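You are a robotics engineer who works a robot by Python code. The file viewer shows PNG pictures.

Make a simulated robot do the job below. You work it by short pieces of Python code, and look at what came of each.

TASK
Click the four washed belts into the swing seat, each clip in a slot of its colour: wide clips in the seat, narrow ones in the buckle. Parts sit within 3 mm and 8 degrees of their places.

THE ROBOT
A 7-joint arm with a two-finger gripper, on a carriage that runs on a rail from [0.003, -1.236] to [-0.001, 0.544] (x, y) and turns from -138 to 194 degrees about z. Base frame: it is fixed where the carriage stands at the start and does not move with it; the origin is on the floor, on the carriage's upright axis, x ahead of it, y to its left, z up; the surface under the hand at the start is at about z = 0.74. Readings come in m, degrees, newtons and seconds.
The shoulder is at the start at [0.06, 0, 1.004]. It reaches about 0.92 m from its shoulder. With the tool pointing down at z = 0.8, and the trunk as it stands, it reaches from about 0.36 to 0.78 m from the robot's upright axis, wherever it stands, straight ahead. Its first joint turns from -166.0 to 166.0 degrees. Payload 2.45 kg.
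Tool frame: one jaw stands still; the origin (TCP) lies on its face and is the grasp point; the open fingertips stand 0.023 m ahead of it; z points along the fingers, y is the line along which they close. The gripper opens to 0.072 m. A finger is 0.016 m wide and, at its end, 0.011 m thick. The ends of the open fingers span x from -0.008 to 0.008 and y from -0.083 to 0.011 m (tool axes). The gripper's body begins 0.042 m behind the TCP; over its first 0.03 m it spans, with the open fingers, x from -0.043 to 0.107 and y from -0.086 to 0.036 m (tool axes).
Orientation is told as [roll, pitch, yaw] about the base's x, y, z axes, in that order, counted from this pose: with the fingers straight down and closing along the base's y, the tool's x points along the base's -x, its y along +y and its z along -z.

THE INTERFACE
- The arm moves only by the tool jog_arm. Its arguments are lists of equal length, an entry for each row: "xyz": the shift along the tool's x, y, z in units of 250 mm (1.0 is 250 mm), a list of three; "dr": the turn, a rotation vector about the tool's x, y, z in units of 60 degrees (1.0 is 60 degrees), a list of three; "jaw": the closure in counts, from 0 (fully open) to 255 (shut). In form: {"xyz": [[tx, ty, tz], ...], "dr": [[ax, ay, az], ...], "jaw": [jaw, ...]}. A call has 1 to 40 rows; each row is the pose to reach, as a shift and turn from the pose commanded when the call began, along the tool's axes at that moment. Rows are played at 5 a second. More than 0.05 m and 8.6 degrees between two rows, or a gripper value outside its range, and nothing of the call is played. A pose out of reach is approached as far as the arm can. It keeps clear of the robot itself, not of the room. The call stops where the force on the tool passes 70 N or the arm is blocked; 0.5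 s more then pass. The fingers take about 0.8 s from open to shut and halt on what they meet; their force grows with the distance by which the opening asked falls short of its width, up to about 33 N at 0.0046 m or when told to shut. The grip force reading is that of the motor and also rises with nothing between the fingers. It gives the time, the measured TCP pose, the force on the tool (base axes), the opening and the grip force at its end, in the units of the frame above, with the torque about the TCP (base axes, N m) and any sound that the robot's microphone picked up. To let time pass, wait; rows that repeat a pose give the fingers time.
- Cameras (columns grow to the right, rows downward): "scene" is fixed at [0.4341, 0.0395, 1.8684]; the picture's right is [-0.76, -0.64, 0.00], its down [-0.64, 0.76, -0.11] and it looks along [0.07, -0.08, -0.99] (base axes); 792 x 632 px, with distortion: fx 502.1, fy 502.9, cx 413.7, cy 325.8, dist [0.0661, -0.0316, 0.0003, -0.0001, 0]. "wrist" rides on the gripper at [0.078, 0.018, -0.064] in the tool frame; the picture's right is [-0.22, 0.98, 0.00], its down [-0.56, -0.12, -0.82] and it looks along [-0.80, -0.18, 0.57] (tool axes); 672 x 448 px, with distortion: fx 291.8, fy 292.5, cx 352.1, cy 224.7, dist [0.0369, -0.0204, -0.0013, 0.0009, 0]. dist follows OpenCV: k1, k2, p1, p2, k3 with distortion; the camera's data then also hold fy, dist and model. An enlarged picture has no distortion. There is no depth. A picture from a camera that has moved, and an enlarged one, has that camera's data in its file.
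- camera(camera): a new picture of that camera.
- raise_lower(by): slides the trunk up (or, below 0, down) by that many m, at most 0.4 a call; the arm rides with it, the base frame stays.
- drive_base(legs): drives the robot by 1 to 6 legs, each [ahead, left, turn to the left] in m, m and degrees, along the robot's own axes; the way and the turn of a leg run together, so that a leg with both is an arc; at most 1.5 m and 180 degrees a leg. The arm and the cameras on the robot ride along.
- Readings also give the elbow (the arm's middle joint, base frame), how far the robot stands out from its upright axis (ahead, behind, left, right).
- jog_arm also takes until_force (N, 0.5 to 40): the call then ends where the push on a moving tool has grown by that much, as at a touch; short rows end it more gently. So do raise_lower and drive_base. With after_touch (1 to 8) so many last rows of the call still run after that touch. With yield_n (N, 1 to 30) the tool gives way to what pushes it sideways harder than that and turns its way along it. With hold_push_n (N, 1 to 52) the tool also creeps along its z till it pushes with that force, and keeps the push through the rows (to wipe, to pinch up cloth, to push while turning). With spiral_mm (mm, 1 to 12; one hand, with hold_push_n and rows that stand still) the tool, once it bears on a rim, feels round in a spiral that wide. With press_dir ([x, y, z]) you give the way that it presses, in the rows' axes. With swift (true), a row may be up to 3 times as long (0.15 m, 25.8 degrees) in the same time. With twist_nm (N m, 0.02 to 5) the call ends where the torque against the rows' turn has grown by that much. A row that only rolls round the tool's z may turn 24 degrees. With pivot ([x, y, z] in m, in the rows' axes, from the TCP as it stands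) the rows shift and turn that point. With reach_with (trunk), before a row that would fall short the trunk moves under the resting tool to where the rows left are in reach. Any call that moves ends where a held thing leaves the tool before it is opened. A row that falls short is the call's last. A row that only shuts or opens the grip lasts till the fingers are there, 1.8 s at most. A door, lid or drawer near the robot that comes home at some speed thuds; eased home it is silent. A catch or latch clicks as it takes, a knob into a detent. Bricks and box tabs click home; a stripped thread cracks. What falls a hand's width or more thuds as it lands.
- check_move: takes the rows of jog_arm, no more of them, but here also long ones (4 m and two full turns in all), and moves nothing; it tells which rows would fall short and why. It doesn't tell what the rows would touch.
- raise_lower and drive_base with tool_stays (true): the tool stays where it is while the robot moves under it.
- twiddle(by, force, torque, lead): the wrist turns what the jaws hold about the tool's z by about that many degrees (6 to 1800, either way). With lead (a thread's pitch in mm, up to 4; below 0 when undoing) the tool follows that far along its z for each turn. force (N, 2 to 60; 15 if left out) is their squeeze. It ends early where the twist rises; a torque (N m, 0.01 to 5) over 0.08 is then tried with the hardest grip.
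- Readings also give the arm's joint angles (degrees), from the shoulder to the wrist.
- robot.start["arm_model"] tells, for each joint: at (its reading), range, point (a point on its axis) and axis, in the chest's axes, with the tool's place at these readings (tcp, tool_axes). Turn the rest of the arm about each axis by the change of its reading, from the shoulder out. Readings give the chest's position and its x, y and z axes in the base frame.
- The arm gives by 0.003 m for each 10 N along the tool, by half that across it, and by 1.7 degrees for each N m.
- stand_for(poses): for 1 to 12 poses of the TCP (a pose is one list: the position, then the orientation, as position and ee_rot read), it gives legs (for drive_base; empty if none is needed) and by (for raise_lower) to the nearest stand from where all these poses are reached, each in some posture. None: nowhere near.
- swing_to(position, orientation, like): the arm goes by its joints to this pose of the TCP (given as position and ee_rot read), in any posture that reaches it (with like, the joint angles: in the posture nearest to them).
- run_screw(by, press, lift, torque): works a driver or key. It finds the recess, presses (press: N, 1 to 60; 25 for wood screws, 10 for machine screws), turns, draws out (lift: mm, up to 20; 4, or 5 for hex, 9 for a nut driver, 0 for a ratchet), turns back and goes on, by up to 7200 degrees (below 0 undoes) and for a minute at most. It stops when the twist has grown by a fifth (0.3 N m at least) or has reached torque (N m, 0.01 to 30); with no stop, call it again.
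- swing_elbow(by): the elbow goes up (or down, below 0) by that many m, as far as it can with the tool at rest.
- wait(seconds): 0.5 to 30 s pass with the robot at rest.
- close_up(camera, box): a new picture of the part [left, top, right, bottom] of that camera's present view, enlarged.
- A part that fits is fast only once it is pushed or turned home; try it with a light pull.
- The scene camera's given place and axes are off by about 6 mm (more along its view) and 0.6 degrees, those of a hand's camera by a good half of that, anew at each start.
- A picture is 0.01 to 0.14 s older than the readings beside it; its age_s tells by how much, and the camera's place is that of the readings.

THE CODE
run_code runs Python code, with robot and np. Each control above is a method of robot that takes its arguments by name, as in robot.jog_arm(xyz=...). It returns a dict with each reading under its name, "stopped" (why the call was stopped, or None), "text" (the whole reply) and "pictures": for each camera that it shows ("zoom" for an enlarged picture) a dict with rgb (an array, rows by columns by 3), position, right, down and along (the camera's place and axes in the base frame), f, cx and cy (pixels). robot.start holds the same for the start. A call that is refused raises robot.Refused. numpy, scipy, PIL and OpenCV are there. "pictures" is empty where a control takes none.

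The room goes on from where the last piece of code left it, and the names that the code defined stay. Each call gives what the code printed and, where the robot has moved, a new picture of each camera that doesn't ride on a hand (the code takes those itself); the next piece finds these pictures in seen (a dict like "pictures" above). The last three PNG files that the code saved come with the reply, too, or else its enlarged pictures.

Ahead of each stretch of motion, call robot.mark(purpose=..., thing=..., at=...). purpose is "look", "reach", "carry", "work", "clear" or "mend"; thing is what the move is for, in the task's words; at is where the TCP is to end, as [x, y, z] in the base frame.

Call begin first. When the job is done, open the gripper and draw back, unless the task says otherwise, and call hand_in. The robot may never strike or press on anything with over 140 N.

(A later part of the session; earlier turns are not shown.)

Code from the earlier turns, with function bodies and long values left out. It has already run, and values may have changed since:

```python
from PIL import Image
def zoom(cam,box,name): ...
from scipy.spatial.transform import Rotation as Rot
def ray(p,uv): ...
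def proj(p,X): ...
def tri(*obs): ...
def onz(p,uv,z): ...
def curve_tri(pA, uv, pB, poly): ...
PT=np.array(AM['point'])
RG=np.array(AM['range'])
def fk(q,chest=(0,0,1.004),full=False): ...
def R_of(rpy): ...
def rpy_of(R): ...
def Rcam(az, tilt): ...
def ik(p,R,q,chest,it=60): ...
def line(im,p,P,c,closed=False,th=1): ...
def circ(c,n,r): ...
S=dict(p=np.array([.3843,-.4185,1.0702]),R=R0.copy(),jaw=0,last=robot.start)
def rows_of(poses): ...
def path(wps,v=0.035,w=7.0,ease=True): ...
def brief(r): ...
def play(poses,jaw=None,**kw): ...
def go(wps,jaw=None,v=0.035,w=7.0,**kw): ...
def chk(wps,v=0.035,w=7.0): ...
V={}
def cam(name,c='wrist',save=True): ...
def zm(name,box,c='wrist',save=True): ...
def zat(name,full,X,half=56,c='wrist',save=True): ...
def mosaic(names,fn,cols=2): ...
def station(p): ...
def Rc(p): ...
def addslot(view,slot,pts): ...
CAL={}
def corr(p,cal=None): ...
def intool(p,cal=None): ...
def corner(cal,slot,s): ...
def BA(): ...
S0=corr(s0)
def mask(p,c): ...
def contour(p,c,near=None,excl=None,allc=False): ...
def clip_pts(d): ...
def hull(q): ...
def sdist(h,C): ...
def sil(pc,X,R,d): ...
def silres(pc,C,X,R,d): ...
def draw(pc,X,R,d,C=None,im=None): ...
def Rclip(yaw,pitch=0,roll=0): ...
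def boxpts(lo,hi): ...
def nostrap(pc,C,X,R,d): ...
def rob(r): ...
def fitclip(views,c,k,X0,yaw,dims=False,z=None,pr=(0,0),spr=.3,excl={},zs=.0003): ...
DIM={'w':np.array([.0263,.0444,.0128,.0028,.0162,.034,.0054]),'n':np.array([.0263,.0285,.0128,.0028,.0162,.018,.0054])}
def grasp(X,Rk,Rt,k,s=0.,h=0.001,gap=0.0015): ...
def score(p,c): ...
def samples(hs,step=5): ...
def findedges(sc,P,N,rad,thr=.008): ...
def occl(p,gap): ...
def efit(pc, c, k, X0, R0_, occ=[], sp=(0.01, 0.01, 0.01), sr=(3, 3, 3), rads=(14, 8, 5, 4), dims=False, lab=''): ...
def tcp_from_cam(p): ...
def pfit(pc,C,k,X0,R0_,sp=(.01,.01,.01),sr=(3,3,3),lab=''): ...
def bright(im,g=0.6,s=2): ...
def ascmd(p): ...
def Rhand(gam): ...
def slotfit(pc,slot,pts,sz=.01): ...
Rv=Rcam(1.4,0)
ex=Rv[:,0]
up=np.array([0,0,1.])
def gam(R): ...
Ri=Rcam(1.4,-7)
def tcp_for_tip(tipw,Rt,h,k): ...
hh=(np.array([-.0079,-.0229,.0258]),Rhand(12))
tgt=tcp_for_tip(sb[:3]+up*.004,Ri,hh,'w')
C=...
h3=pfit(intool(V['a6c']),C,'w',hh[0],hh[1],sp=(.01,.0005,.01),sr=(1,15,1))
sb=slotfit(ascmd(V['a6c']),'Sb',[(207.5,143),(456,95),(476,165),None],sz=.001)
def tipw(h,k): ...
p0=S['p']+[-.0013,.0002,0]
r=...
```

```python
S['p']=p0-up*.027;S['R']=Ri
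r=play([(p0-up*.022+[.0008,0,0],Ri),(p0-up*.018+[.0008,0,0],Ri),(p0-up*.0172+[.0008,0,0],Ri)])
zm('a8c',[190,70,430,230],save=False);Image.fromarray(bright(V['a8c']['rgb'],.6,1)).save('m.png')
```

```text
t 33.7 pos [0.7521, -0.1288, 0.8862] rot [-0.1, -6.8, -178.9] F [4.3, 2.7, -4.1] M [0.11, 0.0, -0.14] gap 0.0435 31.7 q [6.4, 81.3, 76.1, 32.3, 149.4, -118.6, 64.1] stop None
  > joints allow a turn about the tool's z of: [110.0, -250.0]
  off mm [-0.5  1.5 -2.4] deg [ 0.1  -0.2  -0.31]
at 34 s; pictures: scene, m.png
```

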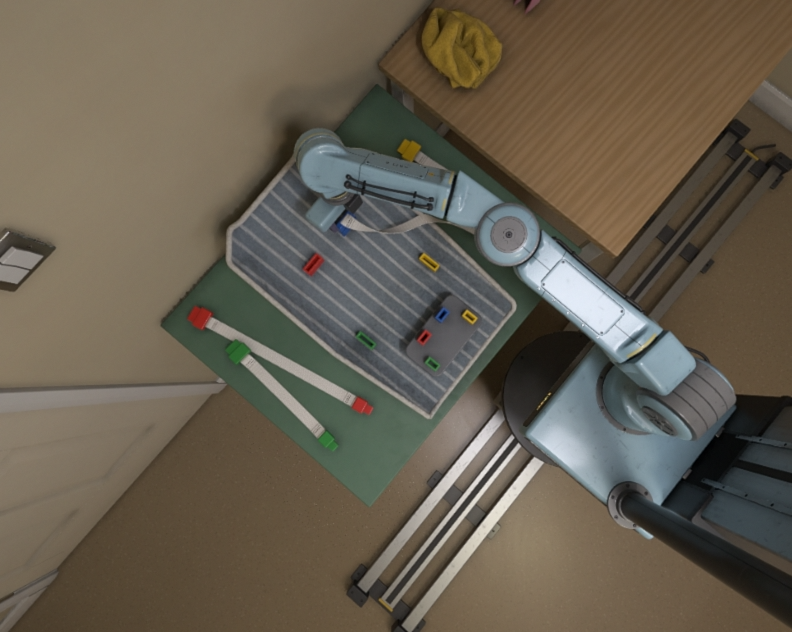

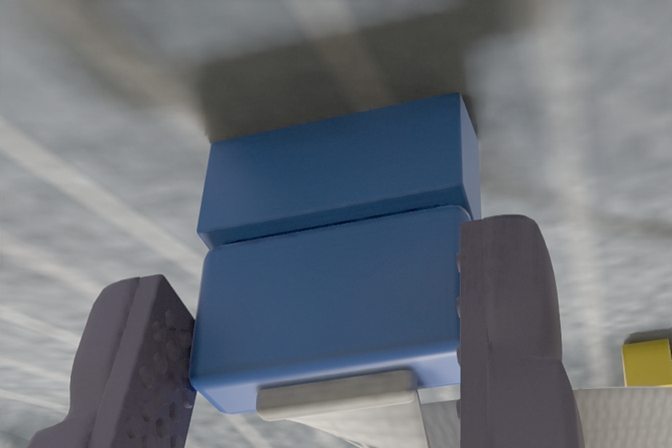

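```python
robot.mark(purpose='clear',thing='blue belt, wide clip',at=[.745,-.132,.96])
p1=S['p']+[.001,0,-.002]
r=play([(p1,Ri),(p1,Ri)],jaw=70)
wps=[(p1+[0,-.002,.02],Ri),([.74,-.135,.965],Rcam(10,0)),([.63,-.23,.98],Rcam(95,3)),([.525,-.298,.89],Rcam(185,25))]
chk(wps)
ps=path(wps);n=len(ps)
k=4
r=play(ps[:k],jaw=70)
robot.mark(purpose='reach',thing='blue belt, narrow clip',at=[.505,-.297,.765])
r=play(ps[k:],jaw=np.r_[[70]*4,[100]*(n-k-4)])
b1=cam('b1');zm('b1s',[320,180,540,300],'scene')
```

```text
t 34.6 pos [0.7521, -0.1293, 0.8864] rot [-0.2, -6.9, -178.3] F [-0.2, -0.5, 0.1] M [-0.05, 0.0, -0.02] gap 0.0514 0.0 q [6.2, 81.4, 76.2, 31.9, 149.3, -118.7, 63.5] stop None
  > joints allow a turn about the tool's z of: [110.0, -250.0]
  off mm [-1.5  1.  -0.2] deg [ 0.2  -0.09  0.28]
30 rows would fall short: row 29, 30 (row 29: joint 5, 7 at its end (1 is at the shoulder); short by 0.001 m and 57.0 degrees; another posture of the arm reaches the last pose; with reach_with the robot looks for a place from which the rows are in reach)
t 35.9 pos [0.7342, -0.1365, 0.967] rot [0.1, 0.3, -165.4] F [0.4, 0.7, -0.6] M [-0.04, 0.04, -0.01] gap 0.0514 0.0 q [15.4, 74.9, 85.1, 50.7, 144.0, -117.5, 60.4] stop None
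  > joints allow a turn about the tool's z of: [120.0, -260.0]
  off mm [-0.2  0.4  0. ] deg [-0.17 -0.21 -0.04]
t 41.4 pos [0.5228, -0.2984, 0.8889] rot [0.0, 24.9, 5.0] F [0.6, 0.0, -0.4] M [-0.01, -0.02, 0.02] gap 0.0438 0.0 q [49.0, 79.0, 85.5, 96.8, 163.5, -128.9, -90.7] stop None
  > joints allow a turn about the tool's z of: [290.0, -80.0]
  off mm [-2.2 -0.4 -1.1] deg [ 0.01 -0.1   0.  ]
at 41 s; pictures: scene, b1.png, b1s.png
```

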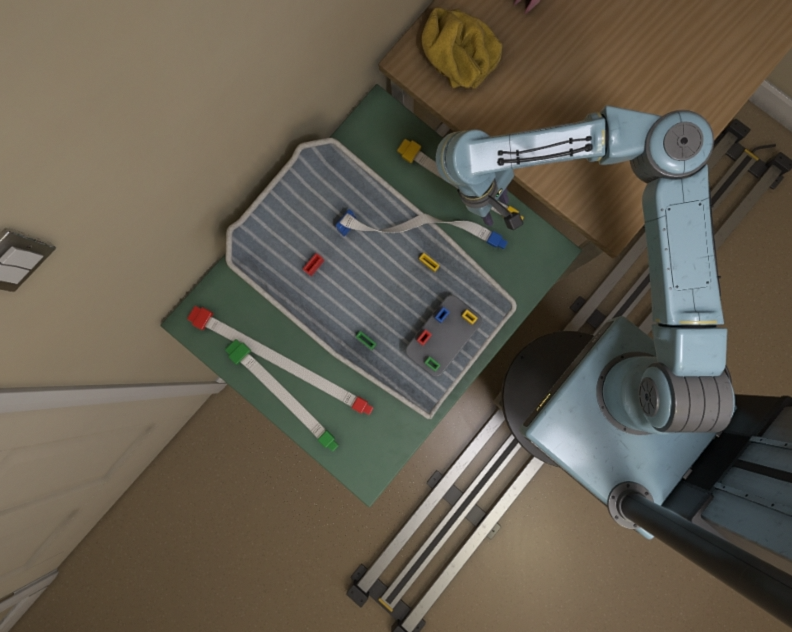

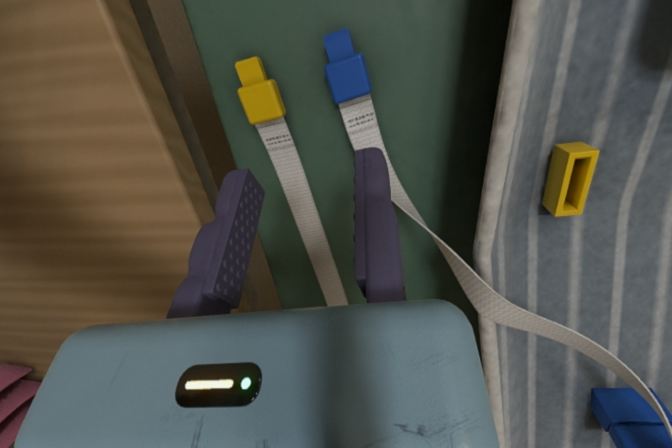

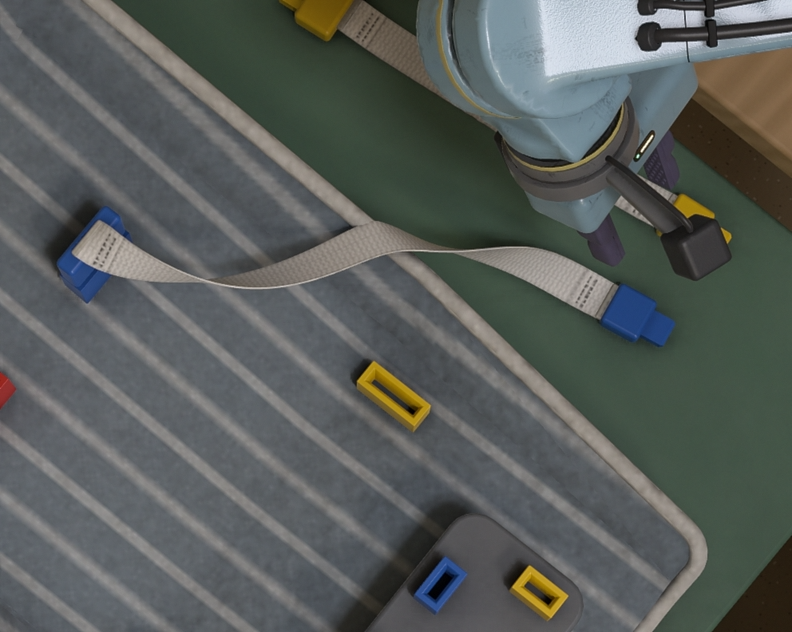

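```python
X0=onz(corr(V['b1s']),(630,311),.7465);print(X0)
zat('b1c',corr(b1),X0+[-.006,0,0],75,save=False);zat('b1z',S0,X0,66,'scene',save=False);zat('b1y',corr(b1),CAL['slot']['Sy'][:3],70,save=False)
f=fitclip(['b1z','b1c'],'b','n',X0,192)
e=efit(ascmd(V['b1c']),'b','n',f[0],f[1],sr=(.5,.5,3))
print(S['last']['elbow'])
Rt=Rcam(np.degrees(np.arctan2(e[1][1,0],e[1][0,0])),40);g=grasp(e[0],e[1],Rt,'n',s=.002,h=.0005)
chk([(g-.03*Rt[:,2],Rt),(g,Rt)],v=.02,w=4)
mosaic([f[3][0],bright(e[2],.7,1),'b1y'],'m.png')
```

```text
[ 0.4929 -0.3132  0.7465]
b n X [ 0.4913 -0.315   0.7437] ypr [191.3   0.   -0. ] d  off [[1.8, 2.3, -0.8], [-0.3, -0.4, 0.1]]
 X [ 0.4919 -0.3137  0.7451] drot [-0.   0.  -0.4] sd [0.08 0.15 0.9  0.5  0.49 0.24] med 0.59 147 
[0.3506, -0.4993, 1.0785]
9 rows would fall short: row 6 (row 6: joint 5 at its end (1 is at the shoulder); short by 0.008 m and 2.0 degrees; another posture of the arm reaches the last pose; with reach_with the robot looks for a place from which the rows are in reach)
at 41 s; pictures: scene, m.png
```

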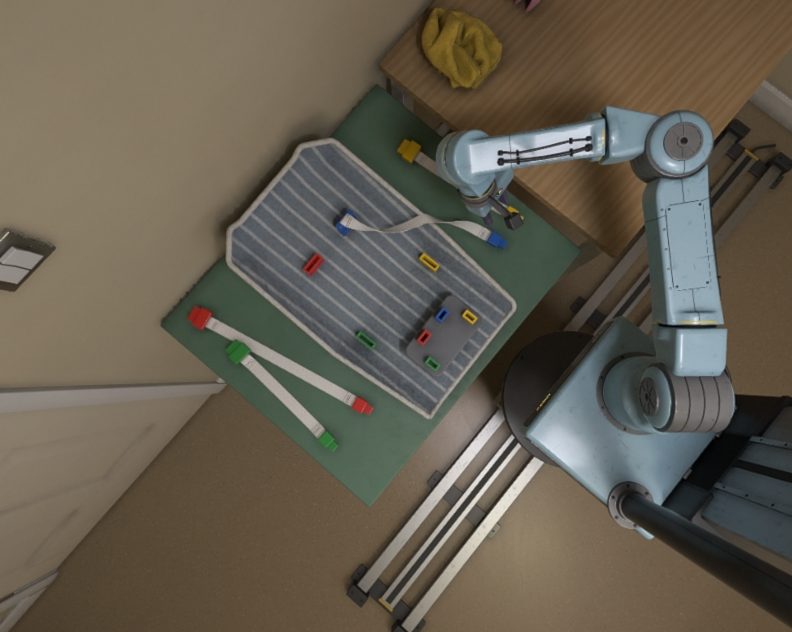

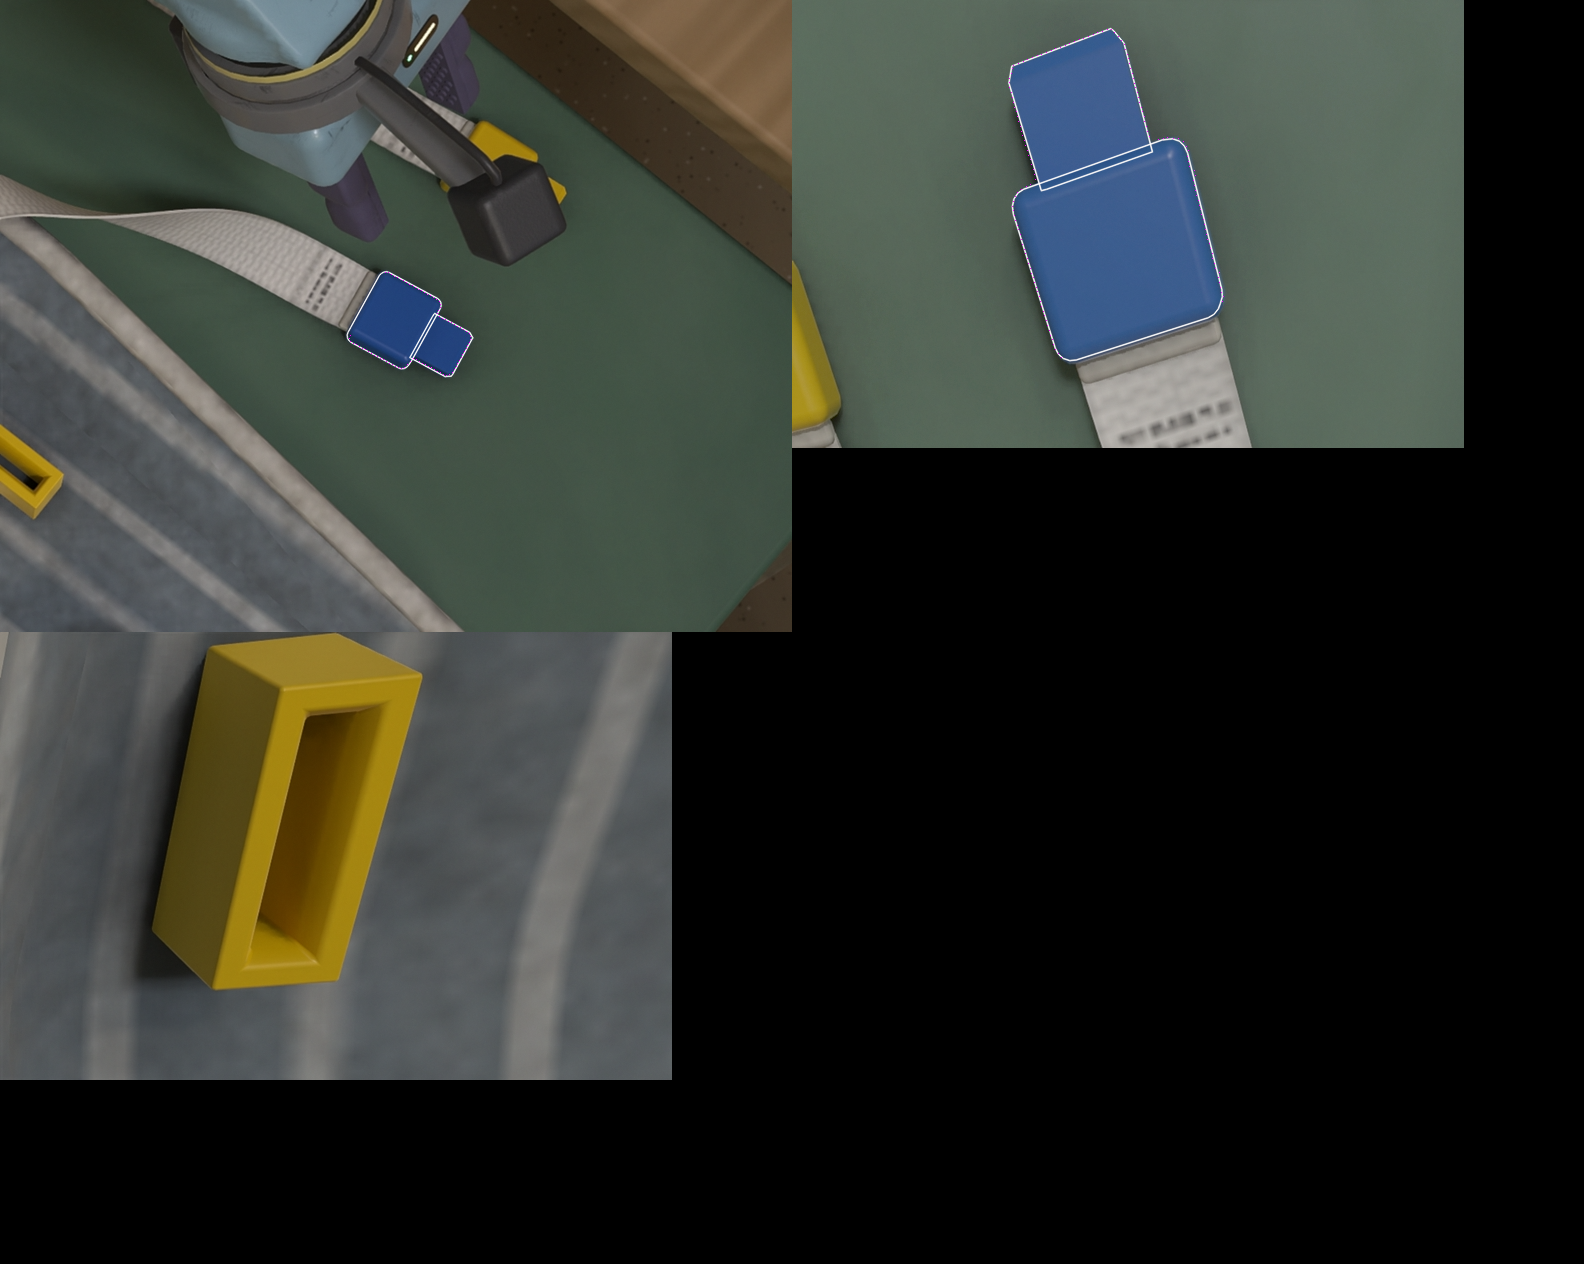

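```python
addslot('b1y','Sy',[(339,348),(213,358),(282,54),(424,42)]);BA()
L1=np.linalg.norm(PT[3]-PT[1]);L2=np.linalg.norm(PT[5]-PT[3]);LW=0.1816
def wrap(a): return (a+180)%360-180
def sgn_angle(a,b,ax):
    a=a-ax*(a@ax);b=b-ax*(b@ax);return np.degrees(np.arctan2(np.cross(a,b)@ax,a@b))
def ikpsi(p,R,psi,sol,chest):
    chest=np.array(chest,float);Sh=chest+[.06,0,0];W=p-LW*R[:,2];D=np.linalg.norm(W-Sh)
    if D>L1+L2-1e-4:return None
    u=(W-Sh)/D;v=np.array([0,0,1.])-u*u[2];v/=np.linalg.norm(v);w=np.cross(u,v)
    a=(L1**2-L2**2+D**2)/(2*D);E=Sh+a*u+np.sqrt(L1**2-a*a)*(v*np.cos(np.radians(psi))+w*np.sin(np.radians(psi)))
    e=(E-Sh)/L1;f=(W-E)/L2;q=np.zeros(7)
    q[0]=-np.degrees(np.arctan2(e[1],e[0]));q[1]=np.degrees(np.arccos(e[2]));q[3]=np.degrees(np.arccos(e@f))
    ax=fk(q,chest,True)[3];q[2]=sgn_angle(ax[4],f,ax[2])
    c=(f@R[:,2]-.25)/.75
    if abs(c)>1:return None
    q[5]=sol*np.degrees(np.arccos(c));ax=fk(q,chest,True)[3];q[4]=sgn_angle(ax[6],R[:,2],ax[4])
    _,RR,_,ax=fk(q,chest,True);q[6]=sgn_angle(RR[:,0],R[:,0],ax[6]);return q,E
def scan(p,R,chest=None,psis=range(-90,121,15),sols=(1,-1)):
    chest=S['last']['chest position'] if chest is None else chest
    for sol in sols:
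        ok=[]
        for psi in psis:
            o=ikpsi(np.array(p),R,psi,sol,chest)
            if o is not None and np.all(o[0]>RG[:,0]) and np.all(o[0]<RG[:,1]): ok.append((psi,o[0].round().astype(int).tolist(),o[1].round(2).tolist()))
        print(' sol',sol,[o[0] for o in ok],min(ok,key=lambda o:abs(o[0])) if ok else '')
scan(S['p'],S['R'],psis=range(-90,121,5))
for a in(25,30,35,40,45):
    Rt=Rcam(190,a);print(a);scan(grasp(e[0],e[1],Rt,'n'),Rt,psis=range(-90,131,10))
for b in(40,50,55):
    Rt=Rcam(181.6,-b);print('ins',b);scan(CAL['slot']['Bb'][:3]+up*.013-.023*Rt[:,2]+.0143*Rt[:,1],Rt)
```

```text
rms 0.7088731837274616 scene [-0.0016  0.0057  0.0073  0.0052  0.0056  0.0033] mount [-0.0023 -0.0013 -0.0035 -0.0014 -0.0003 -0.0041] dim [0.0442 0.0284 0.0162]
Sb [ 0.7448 -0.1069  0.8483  0.0286] [0.0008 0.0009 0.0012 0.0044]
Sr [0.7416 0.0033 0.8483 0.0295] [0.001  0.0011 0.0012 0.0046]
Sy [ 0.5664 -0.1671  0.792   0.0275] [0.0006 0.0007 0.0013 0.0049]
Sg [0.5598 0.0529 0.792  0.0268] [0.0011 0.0011 0.0014 0.006 ]
Bb [ 0.4679 -0.0891  0.8434  0.0283] [0.001  0.0009 0.0014 0.0066]
Br [ 0.4663 -0.0297  0.8435  0.0293] [0.0011 0.0009 0.0013 0.0064]
By [ 0.4218 -0.1222  0.8434  0.0282] [0.0011 0.0011 0.0014 0.0067]
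Bg [0.4182 0.0009 0.8434 0.0306] [0.0012 0.0011 0.0014 0.0064]
max st [0.001  0.0016 0.0002 0.0015 0.0008 0.0017]
  big ('a1br', 'Sb', (-1, -1), (553, 175)) [2.8 2.3]
  big ('z1', 'By', (1, -1), (508, 208)) [-3.2  1.5]
 sol 1 [-90, -85, -80, -75, -70, -65, -60, -55, -50, -45, -40, -35, -30, -25, -20, -15, -10, -5, 0, 5, 10, 15, 20, 25, 30, 35, 40, 45, 50, 55, 60, 65, 70, 75, 80, 85, 90, 95] (0, [7, 49, 0, 84, -30, 85, -34], [0.36, -0.26, 1.28])
 sol -1 [-90, -85, -80, -75, -70, -65, -60, -55, -50, -45, -40, -35, -5, 0] (0, [7, 49, 0, 84, -160, -85, -164], [0.36, -0.26, 1.28])
25
 sol 1 [-90, -80, -70, -60, -50, -40, -30, -20, -10, 0, 10, 20, 30, 40, 50, 60, 70, 80, 90, 100] (0, [6, 60, 0, 90, -26, 65, -28], [0.41, -0.26, 1.21])
 sol -1 [-90, -80, -70, -60, -50, -40, -30, -20, 30, 40, 50, 60, 70, 80, 90, 100] (-20, [-8, 62, -23, 90, -147, -66, 169], [0.42, -0.18, 1.2])
30
 sol 1 [-90, -80, -70, -60, -50, -40, -30, -20, -10, 0, 10, 20, 30, 40, 50, 60, 70, 80, 90, 100] (0, [6, 62, 0, 86, -29, 73, -30], [0.42, -0.26, 1.2])
 sol -1 [-90, -80, -70, -60, -50, -40, -30, 40, 50, 60, 70, 80, 90, 100] (-30, [-13, 67, -33, 86, -136, -76, 167], [0.42, -0.14, 1.17])
35
 sol 1 [-90, -80, -70, -60, -50, -40, -30, -20, -10, 0, 10, 20, 30, 40, 50, 60, 70, 80, 90] (0, [5, 64, 0, 82, -32, 81, -32], [0.42, -0.26, 1.18])
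 sol -1 [-90, -80, -70, -60, -50, -40, -30, 50, 60, 70, 80, 90] (-30, [-13, 69, -32, 82, -136, -83, 172], [0.43, -0.14, 1.15])
40
 sol 1 [-90, -80, -70, -60, -50, -40, -30, -20, -10, 0, 10, 20, 30, 40, 50, 60, 70, 80, 90] (0, [5, 66, 0, 78, -36, 89, -35], [0.43, -0.26, 1.17])
 sol -1 [-90, -80, -70, -60, -50, -40, -10, 0, 70] (0, [5, 66, 0, 78, -164, -89, -163], [0.43, -0.26, 1.17])
45
 sol 1 [-90, -80, -70, -60, -50, -40, -30, -20, -10, 0, 10, 20, 30, 40, 50, 60, 70, 80] (0, [5, 69, 0, 75, -40, 97, -38], [0.44, -0.26, 1.15])
 sol -1 [-90, -80, -70, -60, -50, -10, 0] (0, [5, 69, 0, 75, -161, -97, -159], [0.44, -0.26, 1.15])
ins 40
 sol 1 [-90, -75, -60, -45, -30, 0, 15, 30, 45, 60, 75] (0, [-28, 37, 0, 131, -153, 34, 160], [0.28, -0.11, 1.33])
 sol -1 [-90, -75, -60, -45, -30, -15, 0, 15, 30, 45, 60, 75, 90, 105] (0, [-28, 37, 0, 131, 44, -34, -2], [0.28, -0.11, 1.33])
ins 50
 sol 1 [-90, -75, -60, -45, 0, 15, 30, 45, 105] (0, [-30, 41, 0, 135, -164, 54, 163], [0.29, -0.09, 1.31])
 sol -1 [-90, -75, -60, -45, -30, -15, 0, 15, 30, 45, 60, 75, 90, 105] (0, [-30, 41, 0, 135, 45, -54, 12], [0.29, -0.09, 1.31])
ins 55
 sol 1 [-90, -75, -60, -45, 90, 105] (-45, [-72, 61, -54, 136, 162, 52, -135], [0.17, 0.11, 1.21])
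 sol -1 [-90, -75, -60, -45, -30, -15, 0, 15, 30, 45, 60, 75, 90, 105] (0, [-31, 44, 0, 136, 47, -65, 18], [0.3, -0.08, 1.3])
at 41 s; pictures: none, as the robot has not moved
```

```python
def chk(wps,v=0.035,w=7.0):
    ps=path(wps,v,w);n=len(ps)
    if n>40: ps=[ps[int(i)] for i in np.linspace(0,n-1,40)]
    xyz,dr=rows_of(ps);t=robot.check_move(xyz=xyz,dr=dr,jaw=[S['jaw']]*len(ps))['text'];print(n,'rows',t);return t.startswith('every row')
Rt=Rcam(190.5,36);g=grasp(e[0],e[1],Rt,'n',s=.002,h=.0005)
if chk([(g-.03*Rt[:,2]+.002*Rt[:,1],Rt),(g,Rt)],v=.02,w=4):
    r=go([(g-.03*Rt[:,2]+.002*Rt[:,1],Rt)],v=.02,w=4,jaw=115);print(r['elbow'])
    b2=cam('b2');zat('b2c',ascmd(b2),e[0]+[-.006,0,0],105,save=False)
    e2=efit(ascmd(V['b2c']),'b','n',e[0],e[1],occl(V['b2c'],.04),sr=(.5,.5,3),rads=(20,10,5,4))
    Image.fromarray(bright(e2[2],.6,2)).save('m.png')
```

```text
9 rows every row is in reach
t 43.1 pos [0.5172, -0.2908, 0.7873] rot [0.0, 36.2, 10.7] F [-0.9, 0.3, -0.7] M [0.01, 0.03, -0.03] gap 0.0399 0.1 q [43.4, 87.6, 75.8, 91.5, 162.4, -132.7, -94.2] stop None
  > joints allow a turn about the tool's z of: [290.0, -80.0]
  off mm [-0.2  0.1 -1.2] deg [-0.04  0.2   0.2 ]
[0.3816, -0.4803, 1.0122]
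 X [ 0.4921 -0.3117  0.7472] drot [-0.   0.2  0.9] sd [0.1  0.14 0.46 0.49 0.46 0.23] med 0.47 154
at 43 s; pictures: scene, b2.png, m.png
```

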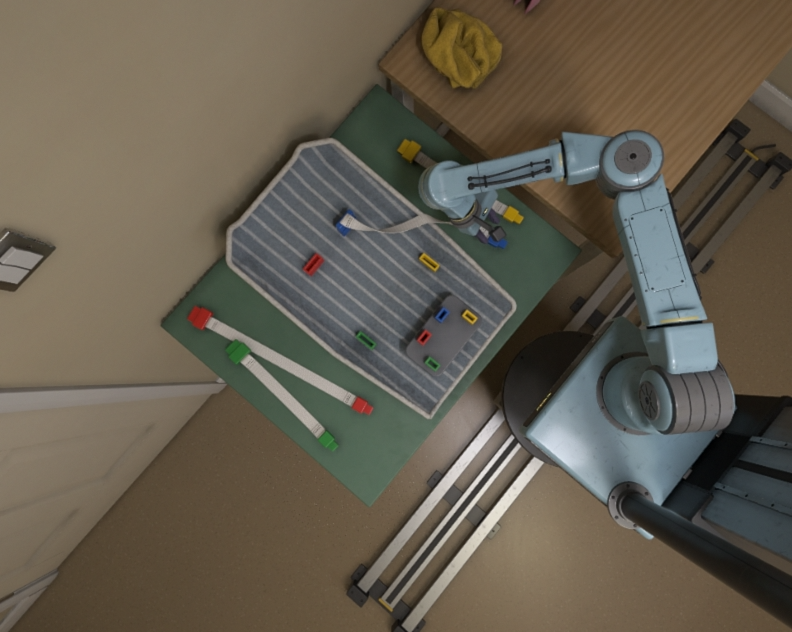

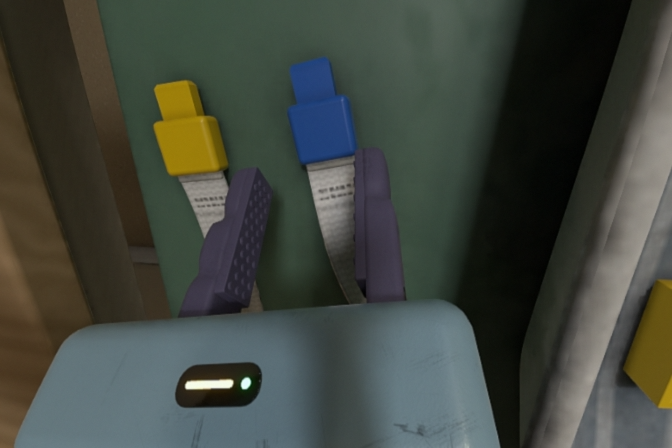

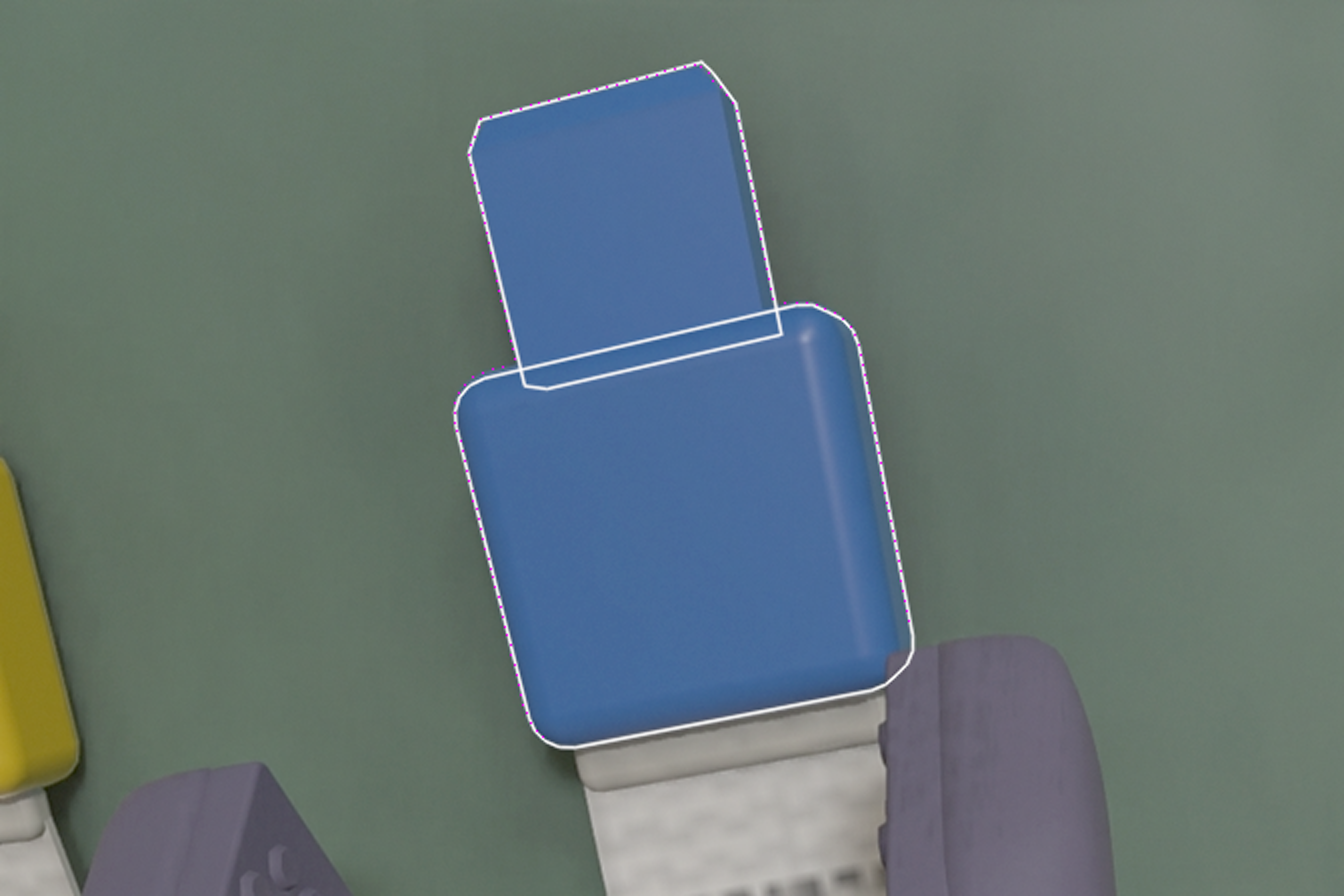

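```python
def inhand(name,c,k,X0,R0_,gap,sp=(.01,.0005,.01),sr=(1.5,4,1.5),rads=(20,10,5,4),box=[205,75,415,215]):
    p=zm(name,box,save=False);h=efit(intool(p),c,k,np.array(X0),R0_,occl(p,gap),sp=sp,sr=sr,rads=rads,lab='in hand');print('  gamma',round(gam(h[1]),1));return h
g=grasp(np.r_[e2[0][:2],.7468],e2[1],Rt,'n',s=.0015,h=.0002,gap=.002)
r=go([(g,Rt)],v=.01,until_force=4)
ex0=Rt.T@(e2[0]-g);print(ex0)
h=inhand('b3c','b','n',ex0,Rt.T@e2[1],.04,sp=(.01,.01,.01),sr=(2,4,4))
ims=[bright(h[2],.6,1)]
if not r['stopped'] and np.linalg.norm(h[0]-ex0)<.003:
    r=play([(S['p'],S['R'])],jaw=190)
    h=inhand('b4c','b','n',[h[0][0],-.0146,h[0][2]],Rhand(54),.028);ims.append(bright(h[2],.6,1))
mosaic(ims,'m.png')
```

```text
t 44.8 pos [0.5008, -0.2923, 0.765] rot [-0.1, 36.1, 10.6] F [0.3, 0.1, 0.2] M [0.03, -0.02, -0.06] gap 0.0399 0.0 q [45.2, 90.0, 75.2, 94.6, 158.6, -130.6, -93.8] stop None
  > joints allow a turn about the tool's z of: [300.0, -90.0]
  off mm [-0.2  1.3 -0.6] deg [-0.1   0.08  0.16]
[-0.0011 -0.0162  0.0219]
in hand X [-0.0012 -0.0166  0.0226] drot [-0.4 -0.4  0. ] sd [0.3  0.22 0.45 1.9  1.5  0.56] med 0.31 144 
  gamma 54.2
t 45.6 pos [0.5008, -0.2922, 0.7649] rot [-0.1, 36.1, 10.6] F [-0.9, 0.1, -0.6] M [-0.01, -0.06, 0.01] gap 0.0277 32.2 q [45.2, 90.0, 75.2, 94.6, 158.6, -130.6, -93.8] stop None
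  > mean force: [0.12, 0.0, 0.15]
  > joints allow a turn about the tool's z of: [300.0, -90.0]
  off mm [-0.2  1.4 -0.7] deg [-0.1   0.08  0.16]
in hand X [-0.0016 -0.0141  0.023 ] drot [-0.5 -1.7 -0.4] sd [0.4  0.21 0.65 1.47 1.9  0.5 ] med 0.49 109 
  gamma 55.7
at 46 s; pictures: scene, m.png
```

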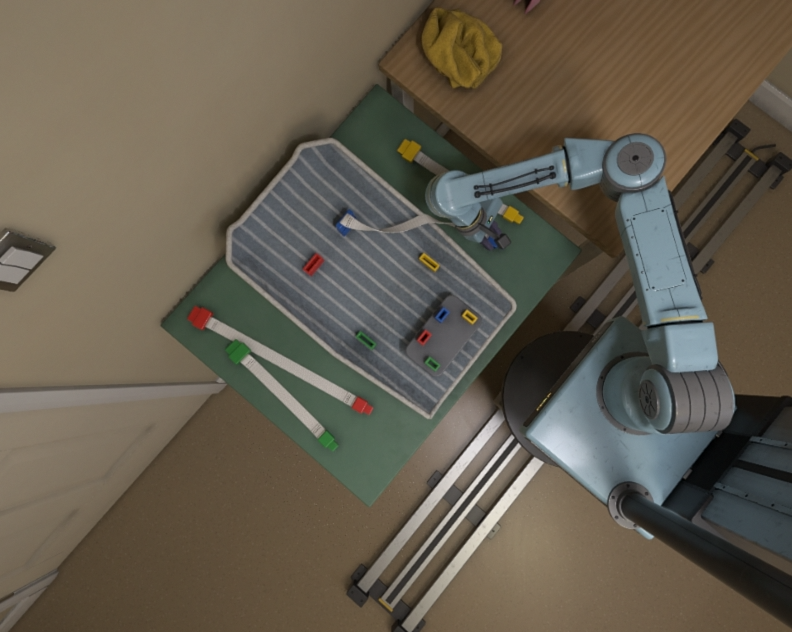

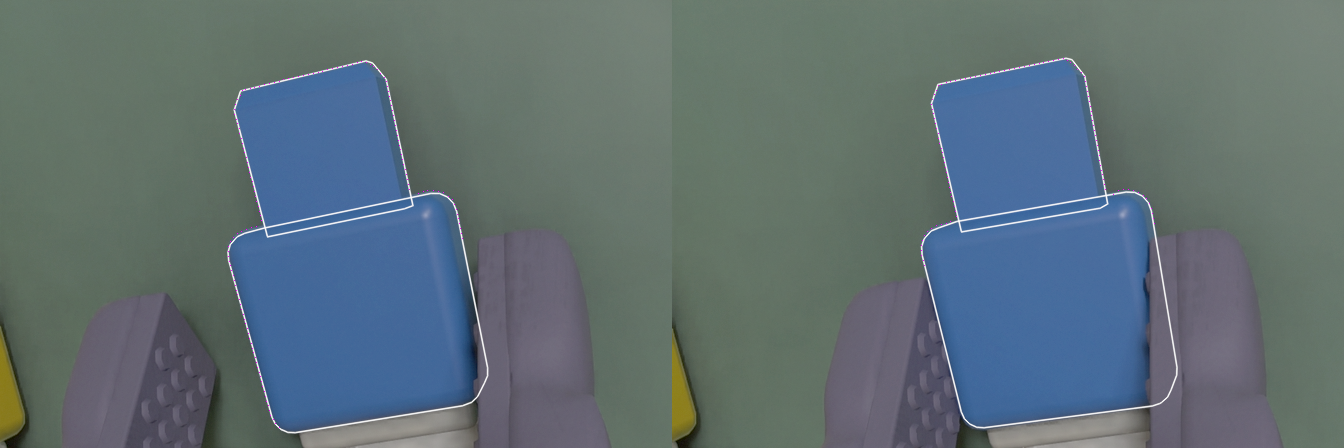

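```python
h=(h[0],Rhand(54.5))
Ri=Rcam(181.6,-54.5);sl=CAL['slot']['Bb']
tgt=tcp_for_tip(sl[:3]+up*.015,Ri,h,'n');print(tgt)
robot.mark(purpose='carry',thing='blue belt, narrow clip',at=list(tgt-up*.031))
wps=[([.508,-.295,.81],Rcam(189,28)),([.505,-.27,.895],Rcam(186,5)),([.475,-.17,.92],Rcam(183,-28)),(tgt,Ri)]
if chk(wps,v=.03,w=6):
    r=go(wps,v=.03,w=6)
    b5=cam('b5');zm('b5c',[200,10,470,190],save=False);Image.fromarray(bright(V['b5c']['rgb'],.7,2)).save('m.png')
```

```text
[ 0.4479 -0.0756  0.8998]
17 rows would fall short: row 15, 16, 17 (row 15: joint 4 at its end (1 is at the shoulder); short by 0.007 m and 2.0 degrees; the last pose is in reach with the trunk moved by -0.1 m; with reach_with the robot looks for a place from which the rows are in reach)
at 46 s; pictures: scene
```

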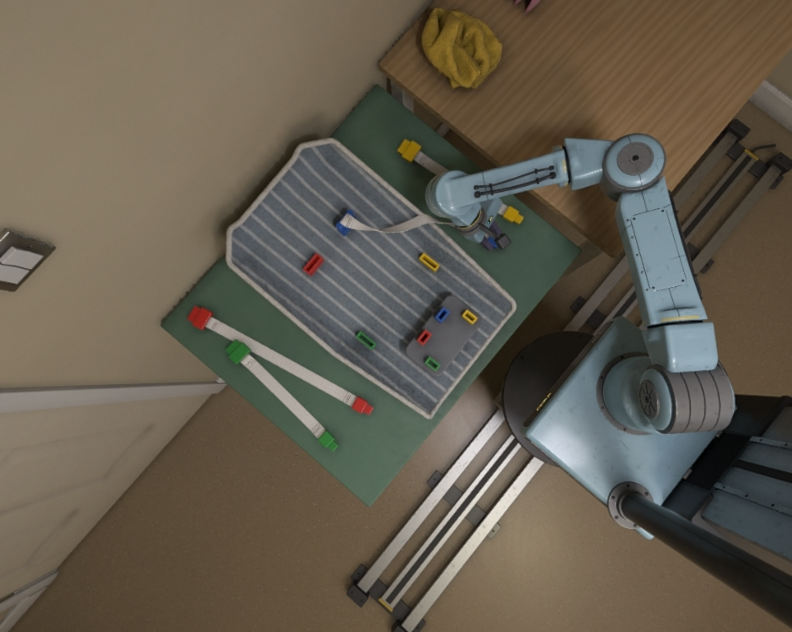

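```python
_ik0=ikpsi
def ikpsi(p,R,psi,sol,chest):
    o=_ik0(p,R,psi,sol,chest)
    if o is None:return None
    q,E=o;chest=np.array(chest,float)
    for _ in range(25):
        pp,RR,pts,axs=fk(q,chest,True)
        e=np.r_[p-pp,0.3*Rot.from_matrix(R@RR.T).as_rotvec(),E-pts[3]]
        if np.linalg.norm(e)<3e-4:break
        JE=np.cross(axs,pts[3]-pts).T;JE[:,3:]=0
        J=np.r_[np.cross(axs,pp-pts).T,0.3*axs.T,JE];q=q+np.degrees(np.linalg.solve(J.T@J+1e-4*np.eye(7),J.T@e))
    if np.linalg.norm(e)>2e-3 or np.sign(wrap(q[5]))!=sol:return None
    return wrap(q),E
scan(tgt,Ri,chest=[0,-.226,1.104]);scan(tgt-up*.035,Ri,chest=[0,-.226,1.104])
o=ikpsi(tgt,Ri,30,-1,[0,-.226,1.104])
if o is not None and o[0][3]<146.3:
    r=robot.raise_lower(by=0.1);brief(r);S['p']=S['p']+up*.1;S['last']=r;print(np.array(r['position'])-S['p'],r['chest position'])
    wps=[([.50,-.26,.90],Rcam(187,12)),([.475,-.16,.915],Rcam(183,-28)),(tgt,Ri)]
    if chk(wps,v=.03,w=6):
        r=go(wps,v=.03,w=6);print(r['chest position'])
        b5=cam('b5');zm('b5c',[200,10,470,190],save=False);Image.fromarray(bright(V['b5c']['rgb'],.7,2)).save('m.png')
```

```text
sol 1 [-90, -75, -60, 75, 90, 105] (-60, [-80, 77, -57, 146, 157, 68, -123], [0.16, 0.16, 1.17])
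 sol -1 [-90, -75, -60, -45, -30, -15, 0, 15, 30, 45, 60, 75, 90, 105] (0, [-31, 52, 0, 146, 49, -83, 33], [0.35, -0.05, 1.33])
 sol 1 [-90, -75, -60, 60, 75, 90, 105] (-60, [-79, 82, -52, 143, 162, 69, -124], [0.17, 0.17, 1.14])
 sol -1 [-90, -75, -60, -45, -30, -15, 0, 15, 30, 45, 60, 75, 90, 105] (0, [-31, 58, 0, 143, 51, -88, 37], [0.37, -0.04, 1.29])
t 47.4 pos [0.5001, -0.2936, 0.8643] rot [-0.1, 36.1, 10.6] F [-0.7, -0.4, -0.3] M [0.01, 0.02, -0.01] gap 0.0277 32.9 q [45.2, 90.3, 75.1, 94.5, 158.2, -130.5, -93.9] stop None
[-0.0009 -0.     -0.0013] [-0.0003, -0.226, 1.1073]
17 rows every row is in reach
t 51.3 pos [0.4473, -0.0747, 0.899] rot [0.2, -54.7, 1.6] F [-0.4, 0.0, -0.3] M [0.02, -0.01, 0.0] gap 0.0277 33.0 q [26.0, 95.0, 69.8, 145.9, 77.0, -141.5, -10.5] stop None
  > joints allow a turn about the tool's z of: [190.0, -320.0]
  off mm [-0.6  0.9 -0.8] deg [ 0.12 -0.2   0.16]
[0.0001, -0.2257, 1.1049]
at 51 s; pictures: scene, b5.png, m.png
```

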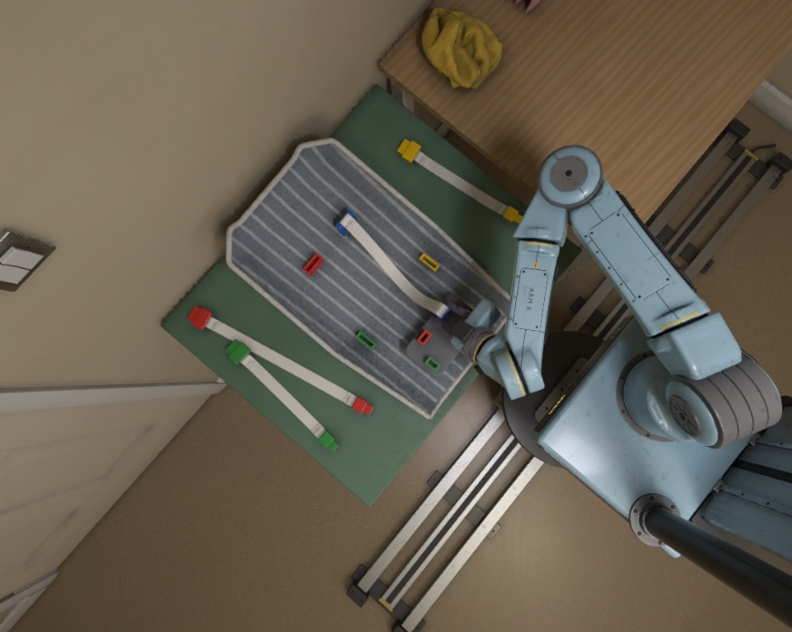

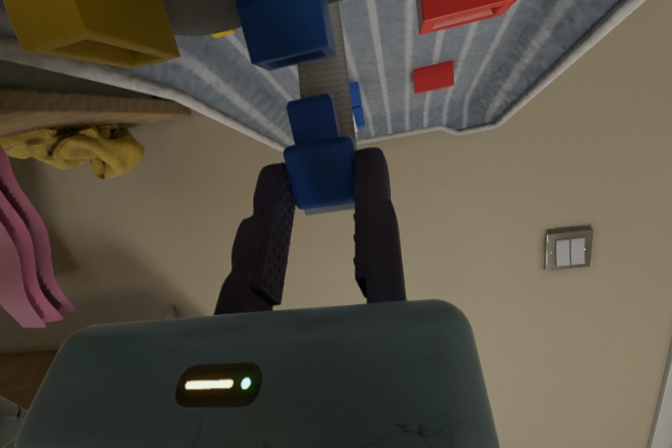

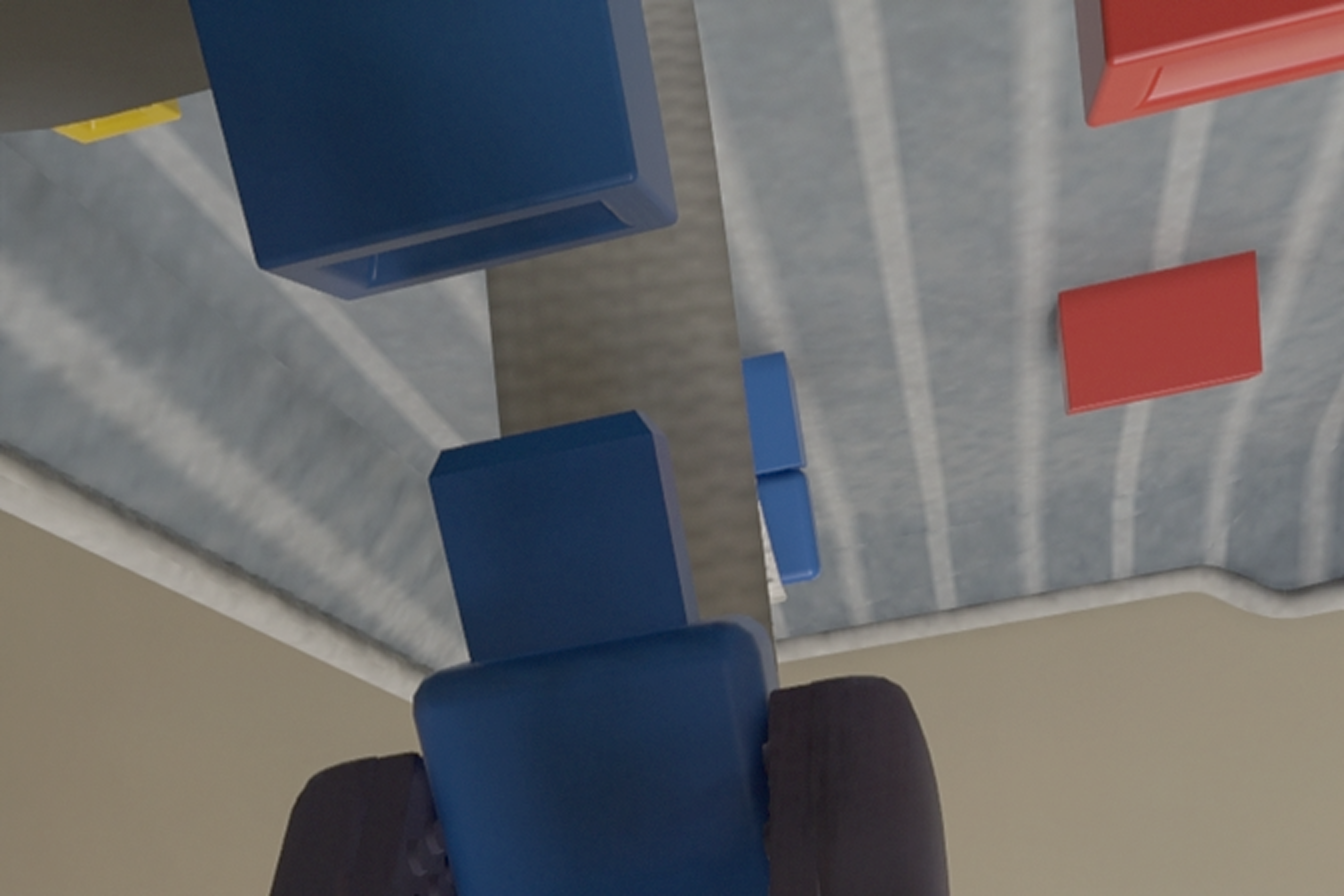

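```python
pts=[np.array(x)/2 for x in[(679,222),(350,301),(258,267),(637,178)]]
sb=slotfit(ascmd(V['b5c']),'Bb',pts)
h=inhand('b5h','b','n',h[0],Rhand(54.5),.028,sr=(1,1,1))
print('tip - slot',(tipw(h,'n')-sb[:3])*1e3)
zm('b5y',[0,0,210,140],save=False)
mosaic([bright(h[2],.7,1),bright(V['b5y']['rgb'],.7,1)],'m.png')
```

```text
Bb [ 0.4692 -0.0913  0.8448  0.0316] res [ 0.3  0.2 -1.2 -0.6  0.8  0.6 -0.1 -0.3]
in hand X [-0.0042 -0.0155  0.0274] drot [0.4 0.3 1. ] sd [0.42 0.26 0.72 0.99 0.94 0.44] med 0.95 98 
  gamma 54.2
tip - slot [ 4.0216  0.3683 13.2423]
at 51 s; pictures: m.png
```

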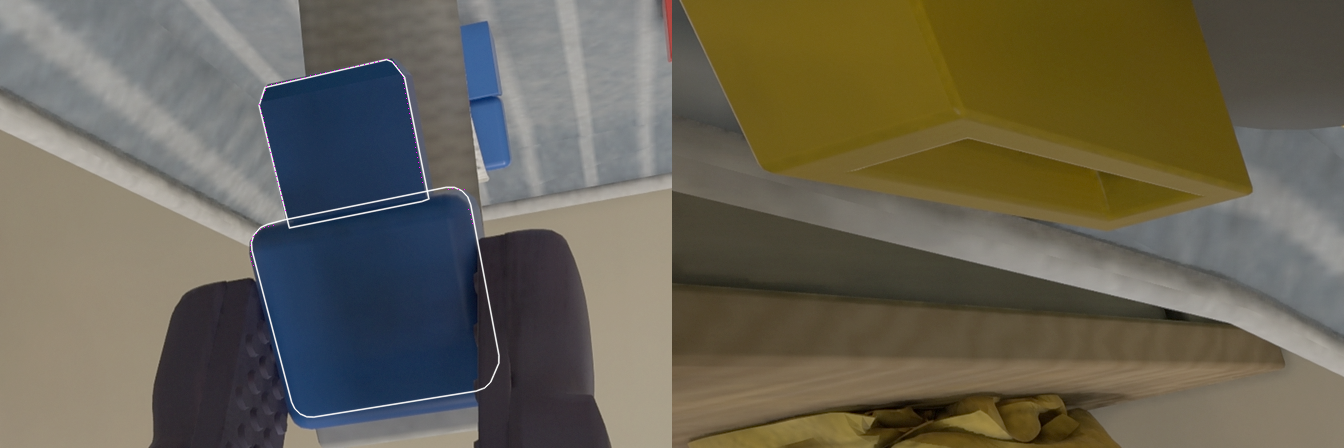

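```python
addslot('b5c','Bb',pts);addslot('b5y','By',[(581,190),(440,229),(92,170),(287,110)])
h=(np.array([-.0014,-.0142,.0228]),Rhand(54.3))
def insert(seat,Ri,jaw=None,over=.007):
    # seat: commanded TCP with the shoulder on the slot
    global r
    r=go([(seat+up*.0195,Ri),(seat+up*.006,Ri)],v=.003,until_force=8)
    if r['stopped']:return False
    r=go([(seat-up*over,Ri)],v=.0018,jaw=jaw,until_force=26)
    if not r['stopped']:S['p']=seat-up*over;S['R']=Ri
    return 'snap' in r['text'] or 'click' in r['text']
seat=tcp_for_tip(np.array([.4687,-.0912,.8448])-up*.0162,Ri,h,'n')
robot.mark(purpose='work',thing='blue belt, narrow clip',at=list(seat))
ok=insert(seat,Ri);print(ok)
zm('b6c',[200,50,440,210],save=False);Image.fromarray(bright(V['b6c']['rgb'],.7,1)).save('m.png')
```

```text
t 53.6 pos [0.4468, -0.0774, 0.8762] rot [0.0, -54.5, 1.8] F [1.0, 0.7, 0.1] M [0.01, -0.02, 0.0] gap 0.0277 32.9 q [26.8, 97.7, 66.5, 144.5, 71.2, -139.7, -12.7] stop None
  > joints allow a turn about the tool's z of: [200.0, -320.0]
  off mm [-2.   0.1  0.1] deg [0.  0.  0.2]
t 55.6 pos [0.4477, -0.0772, 0.8702] rot [0.0, -55.2, 2.2] F [1.4, 5.7, 21.7] M [-0.11, -0.09, 0.0] gap 0.0277 33.2 q [26.9, 98.6, 65.5, 144.1, 69.4, -139.8, -13.2] stop None
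  > joints allow a turn about the tool's z of: [200.0, -310.0]
  > heard: snap
  off mm [-1.1  0.3  7.1] deg [ 0.02 -0.7   0.6 ]
  resync
True
at 56 s; pictures: scene, m.png
```

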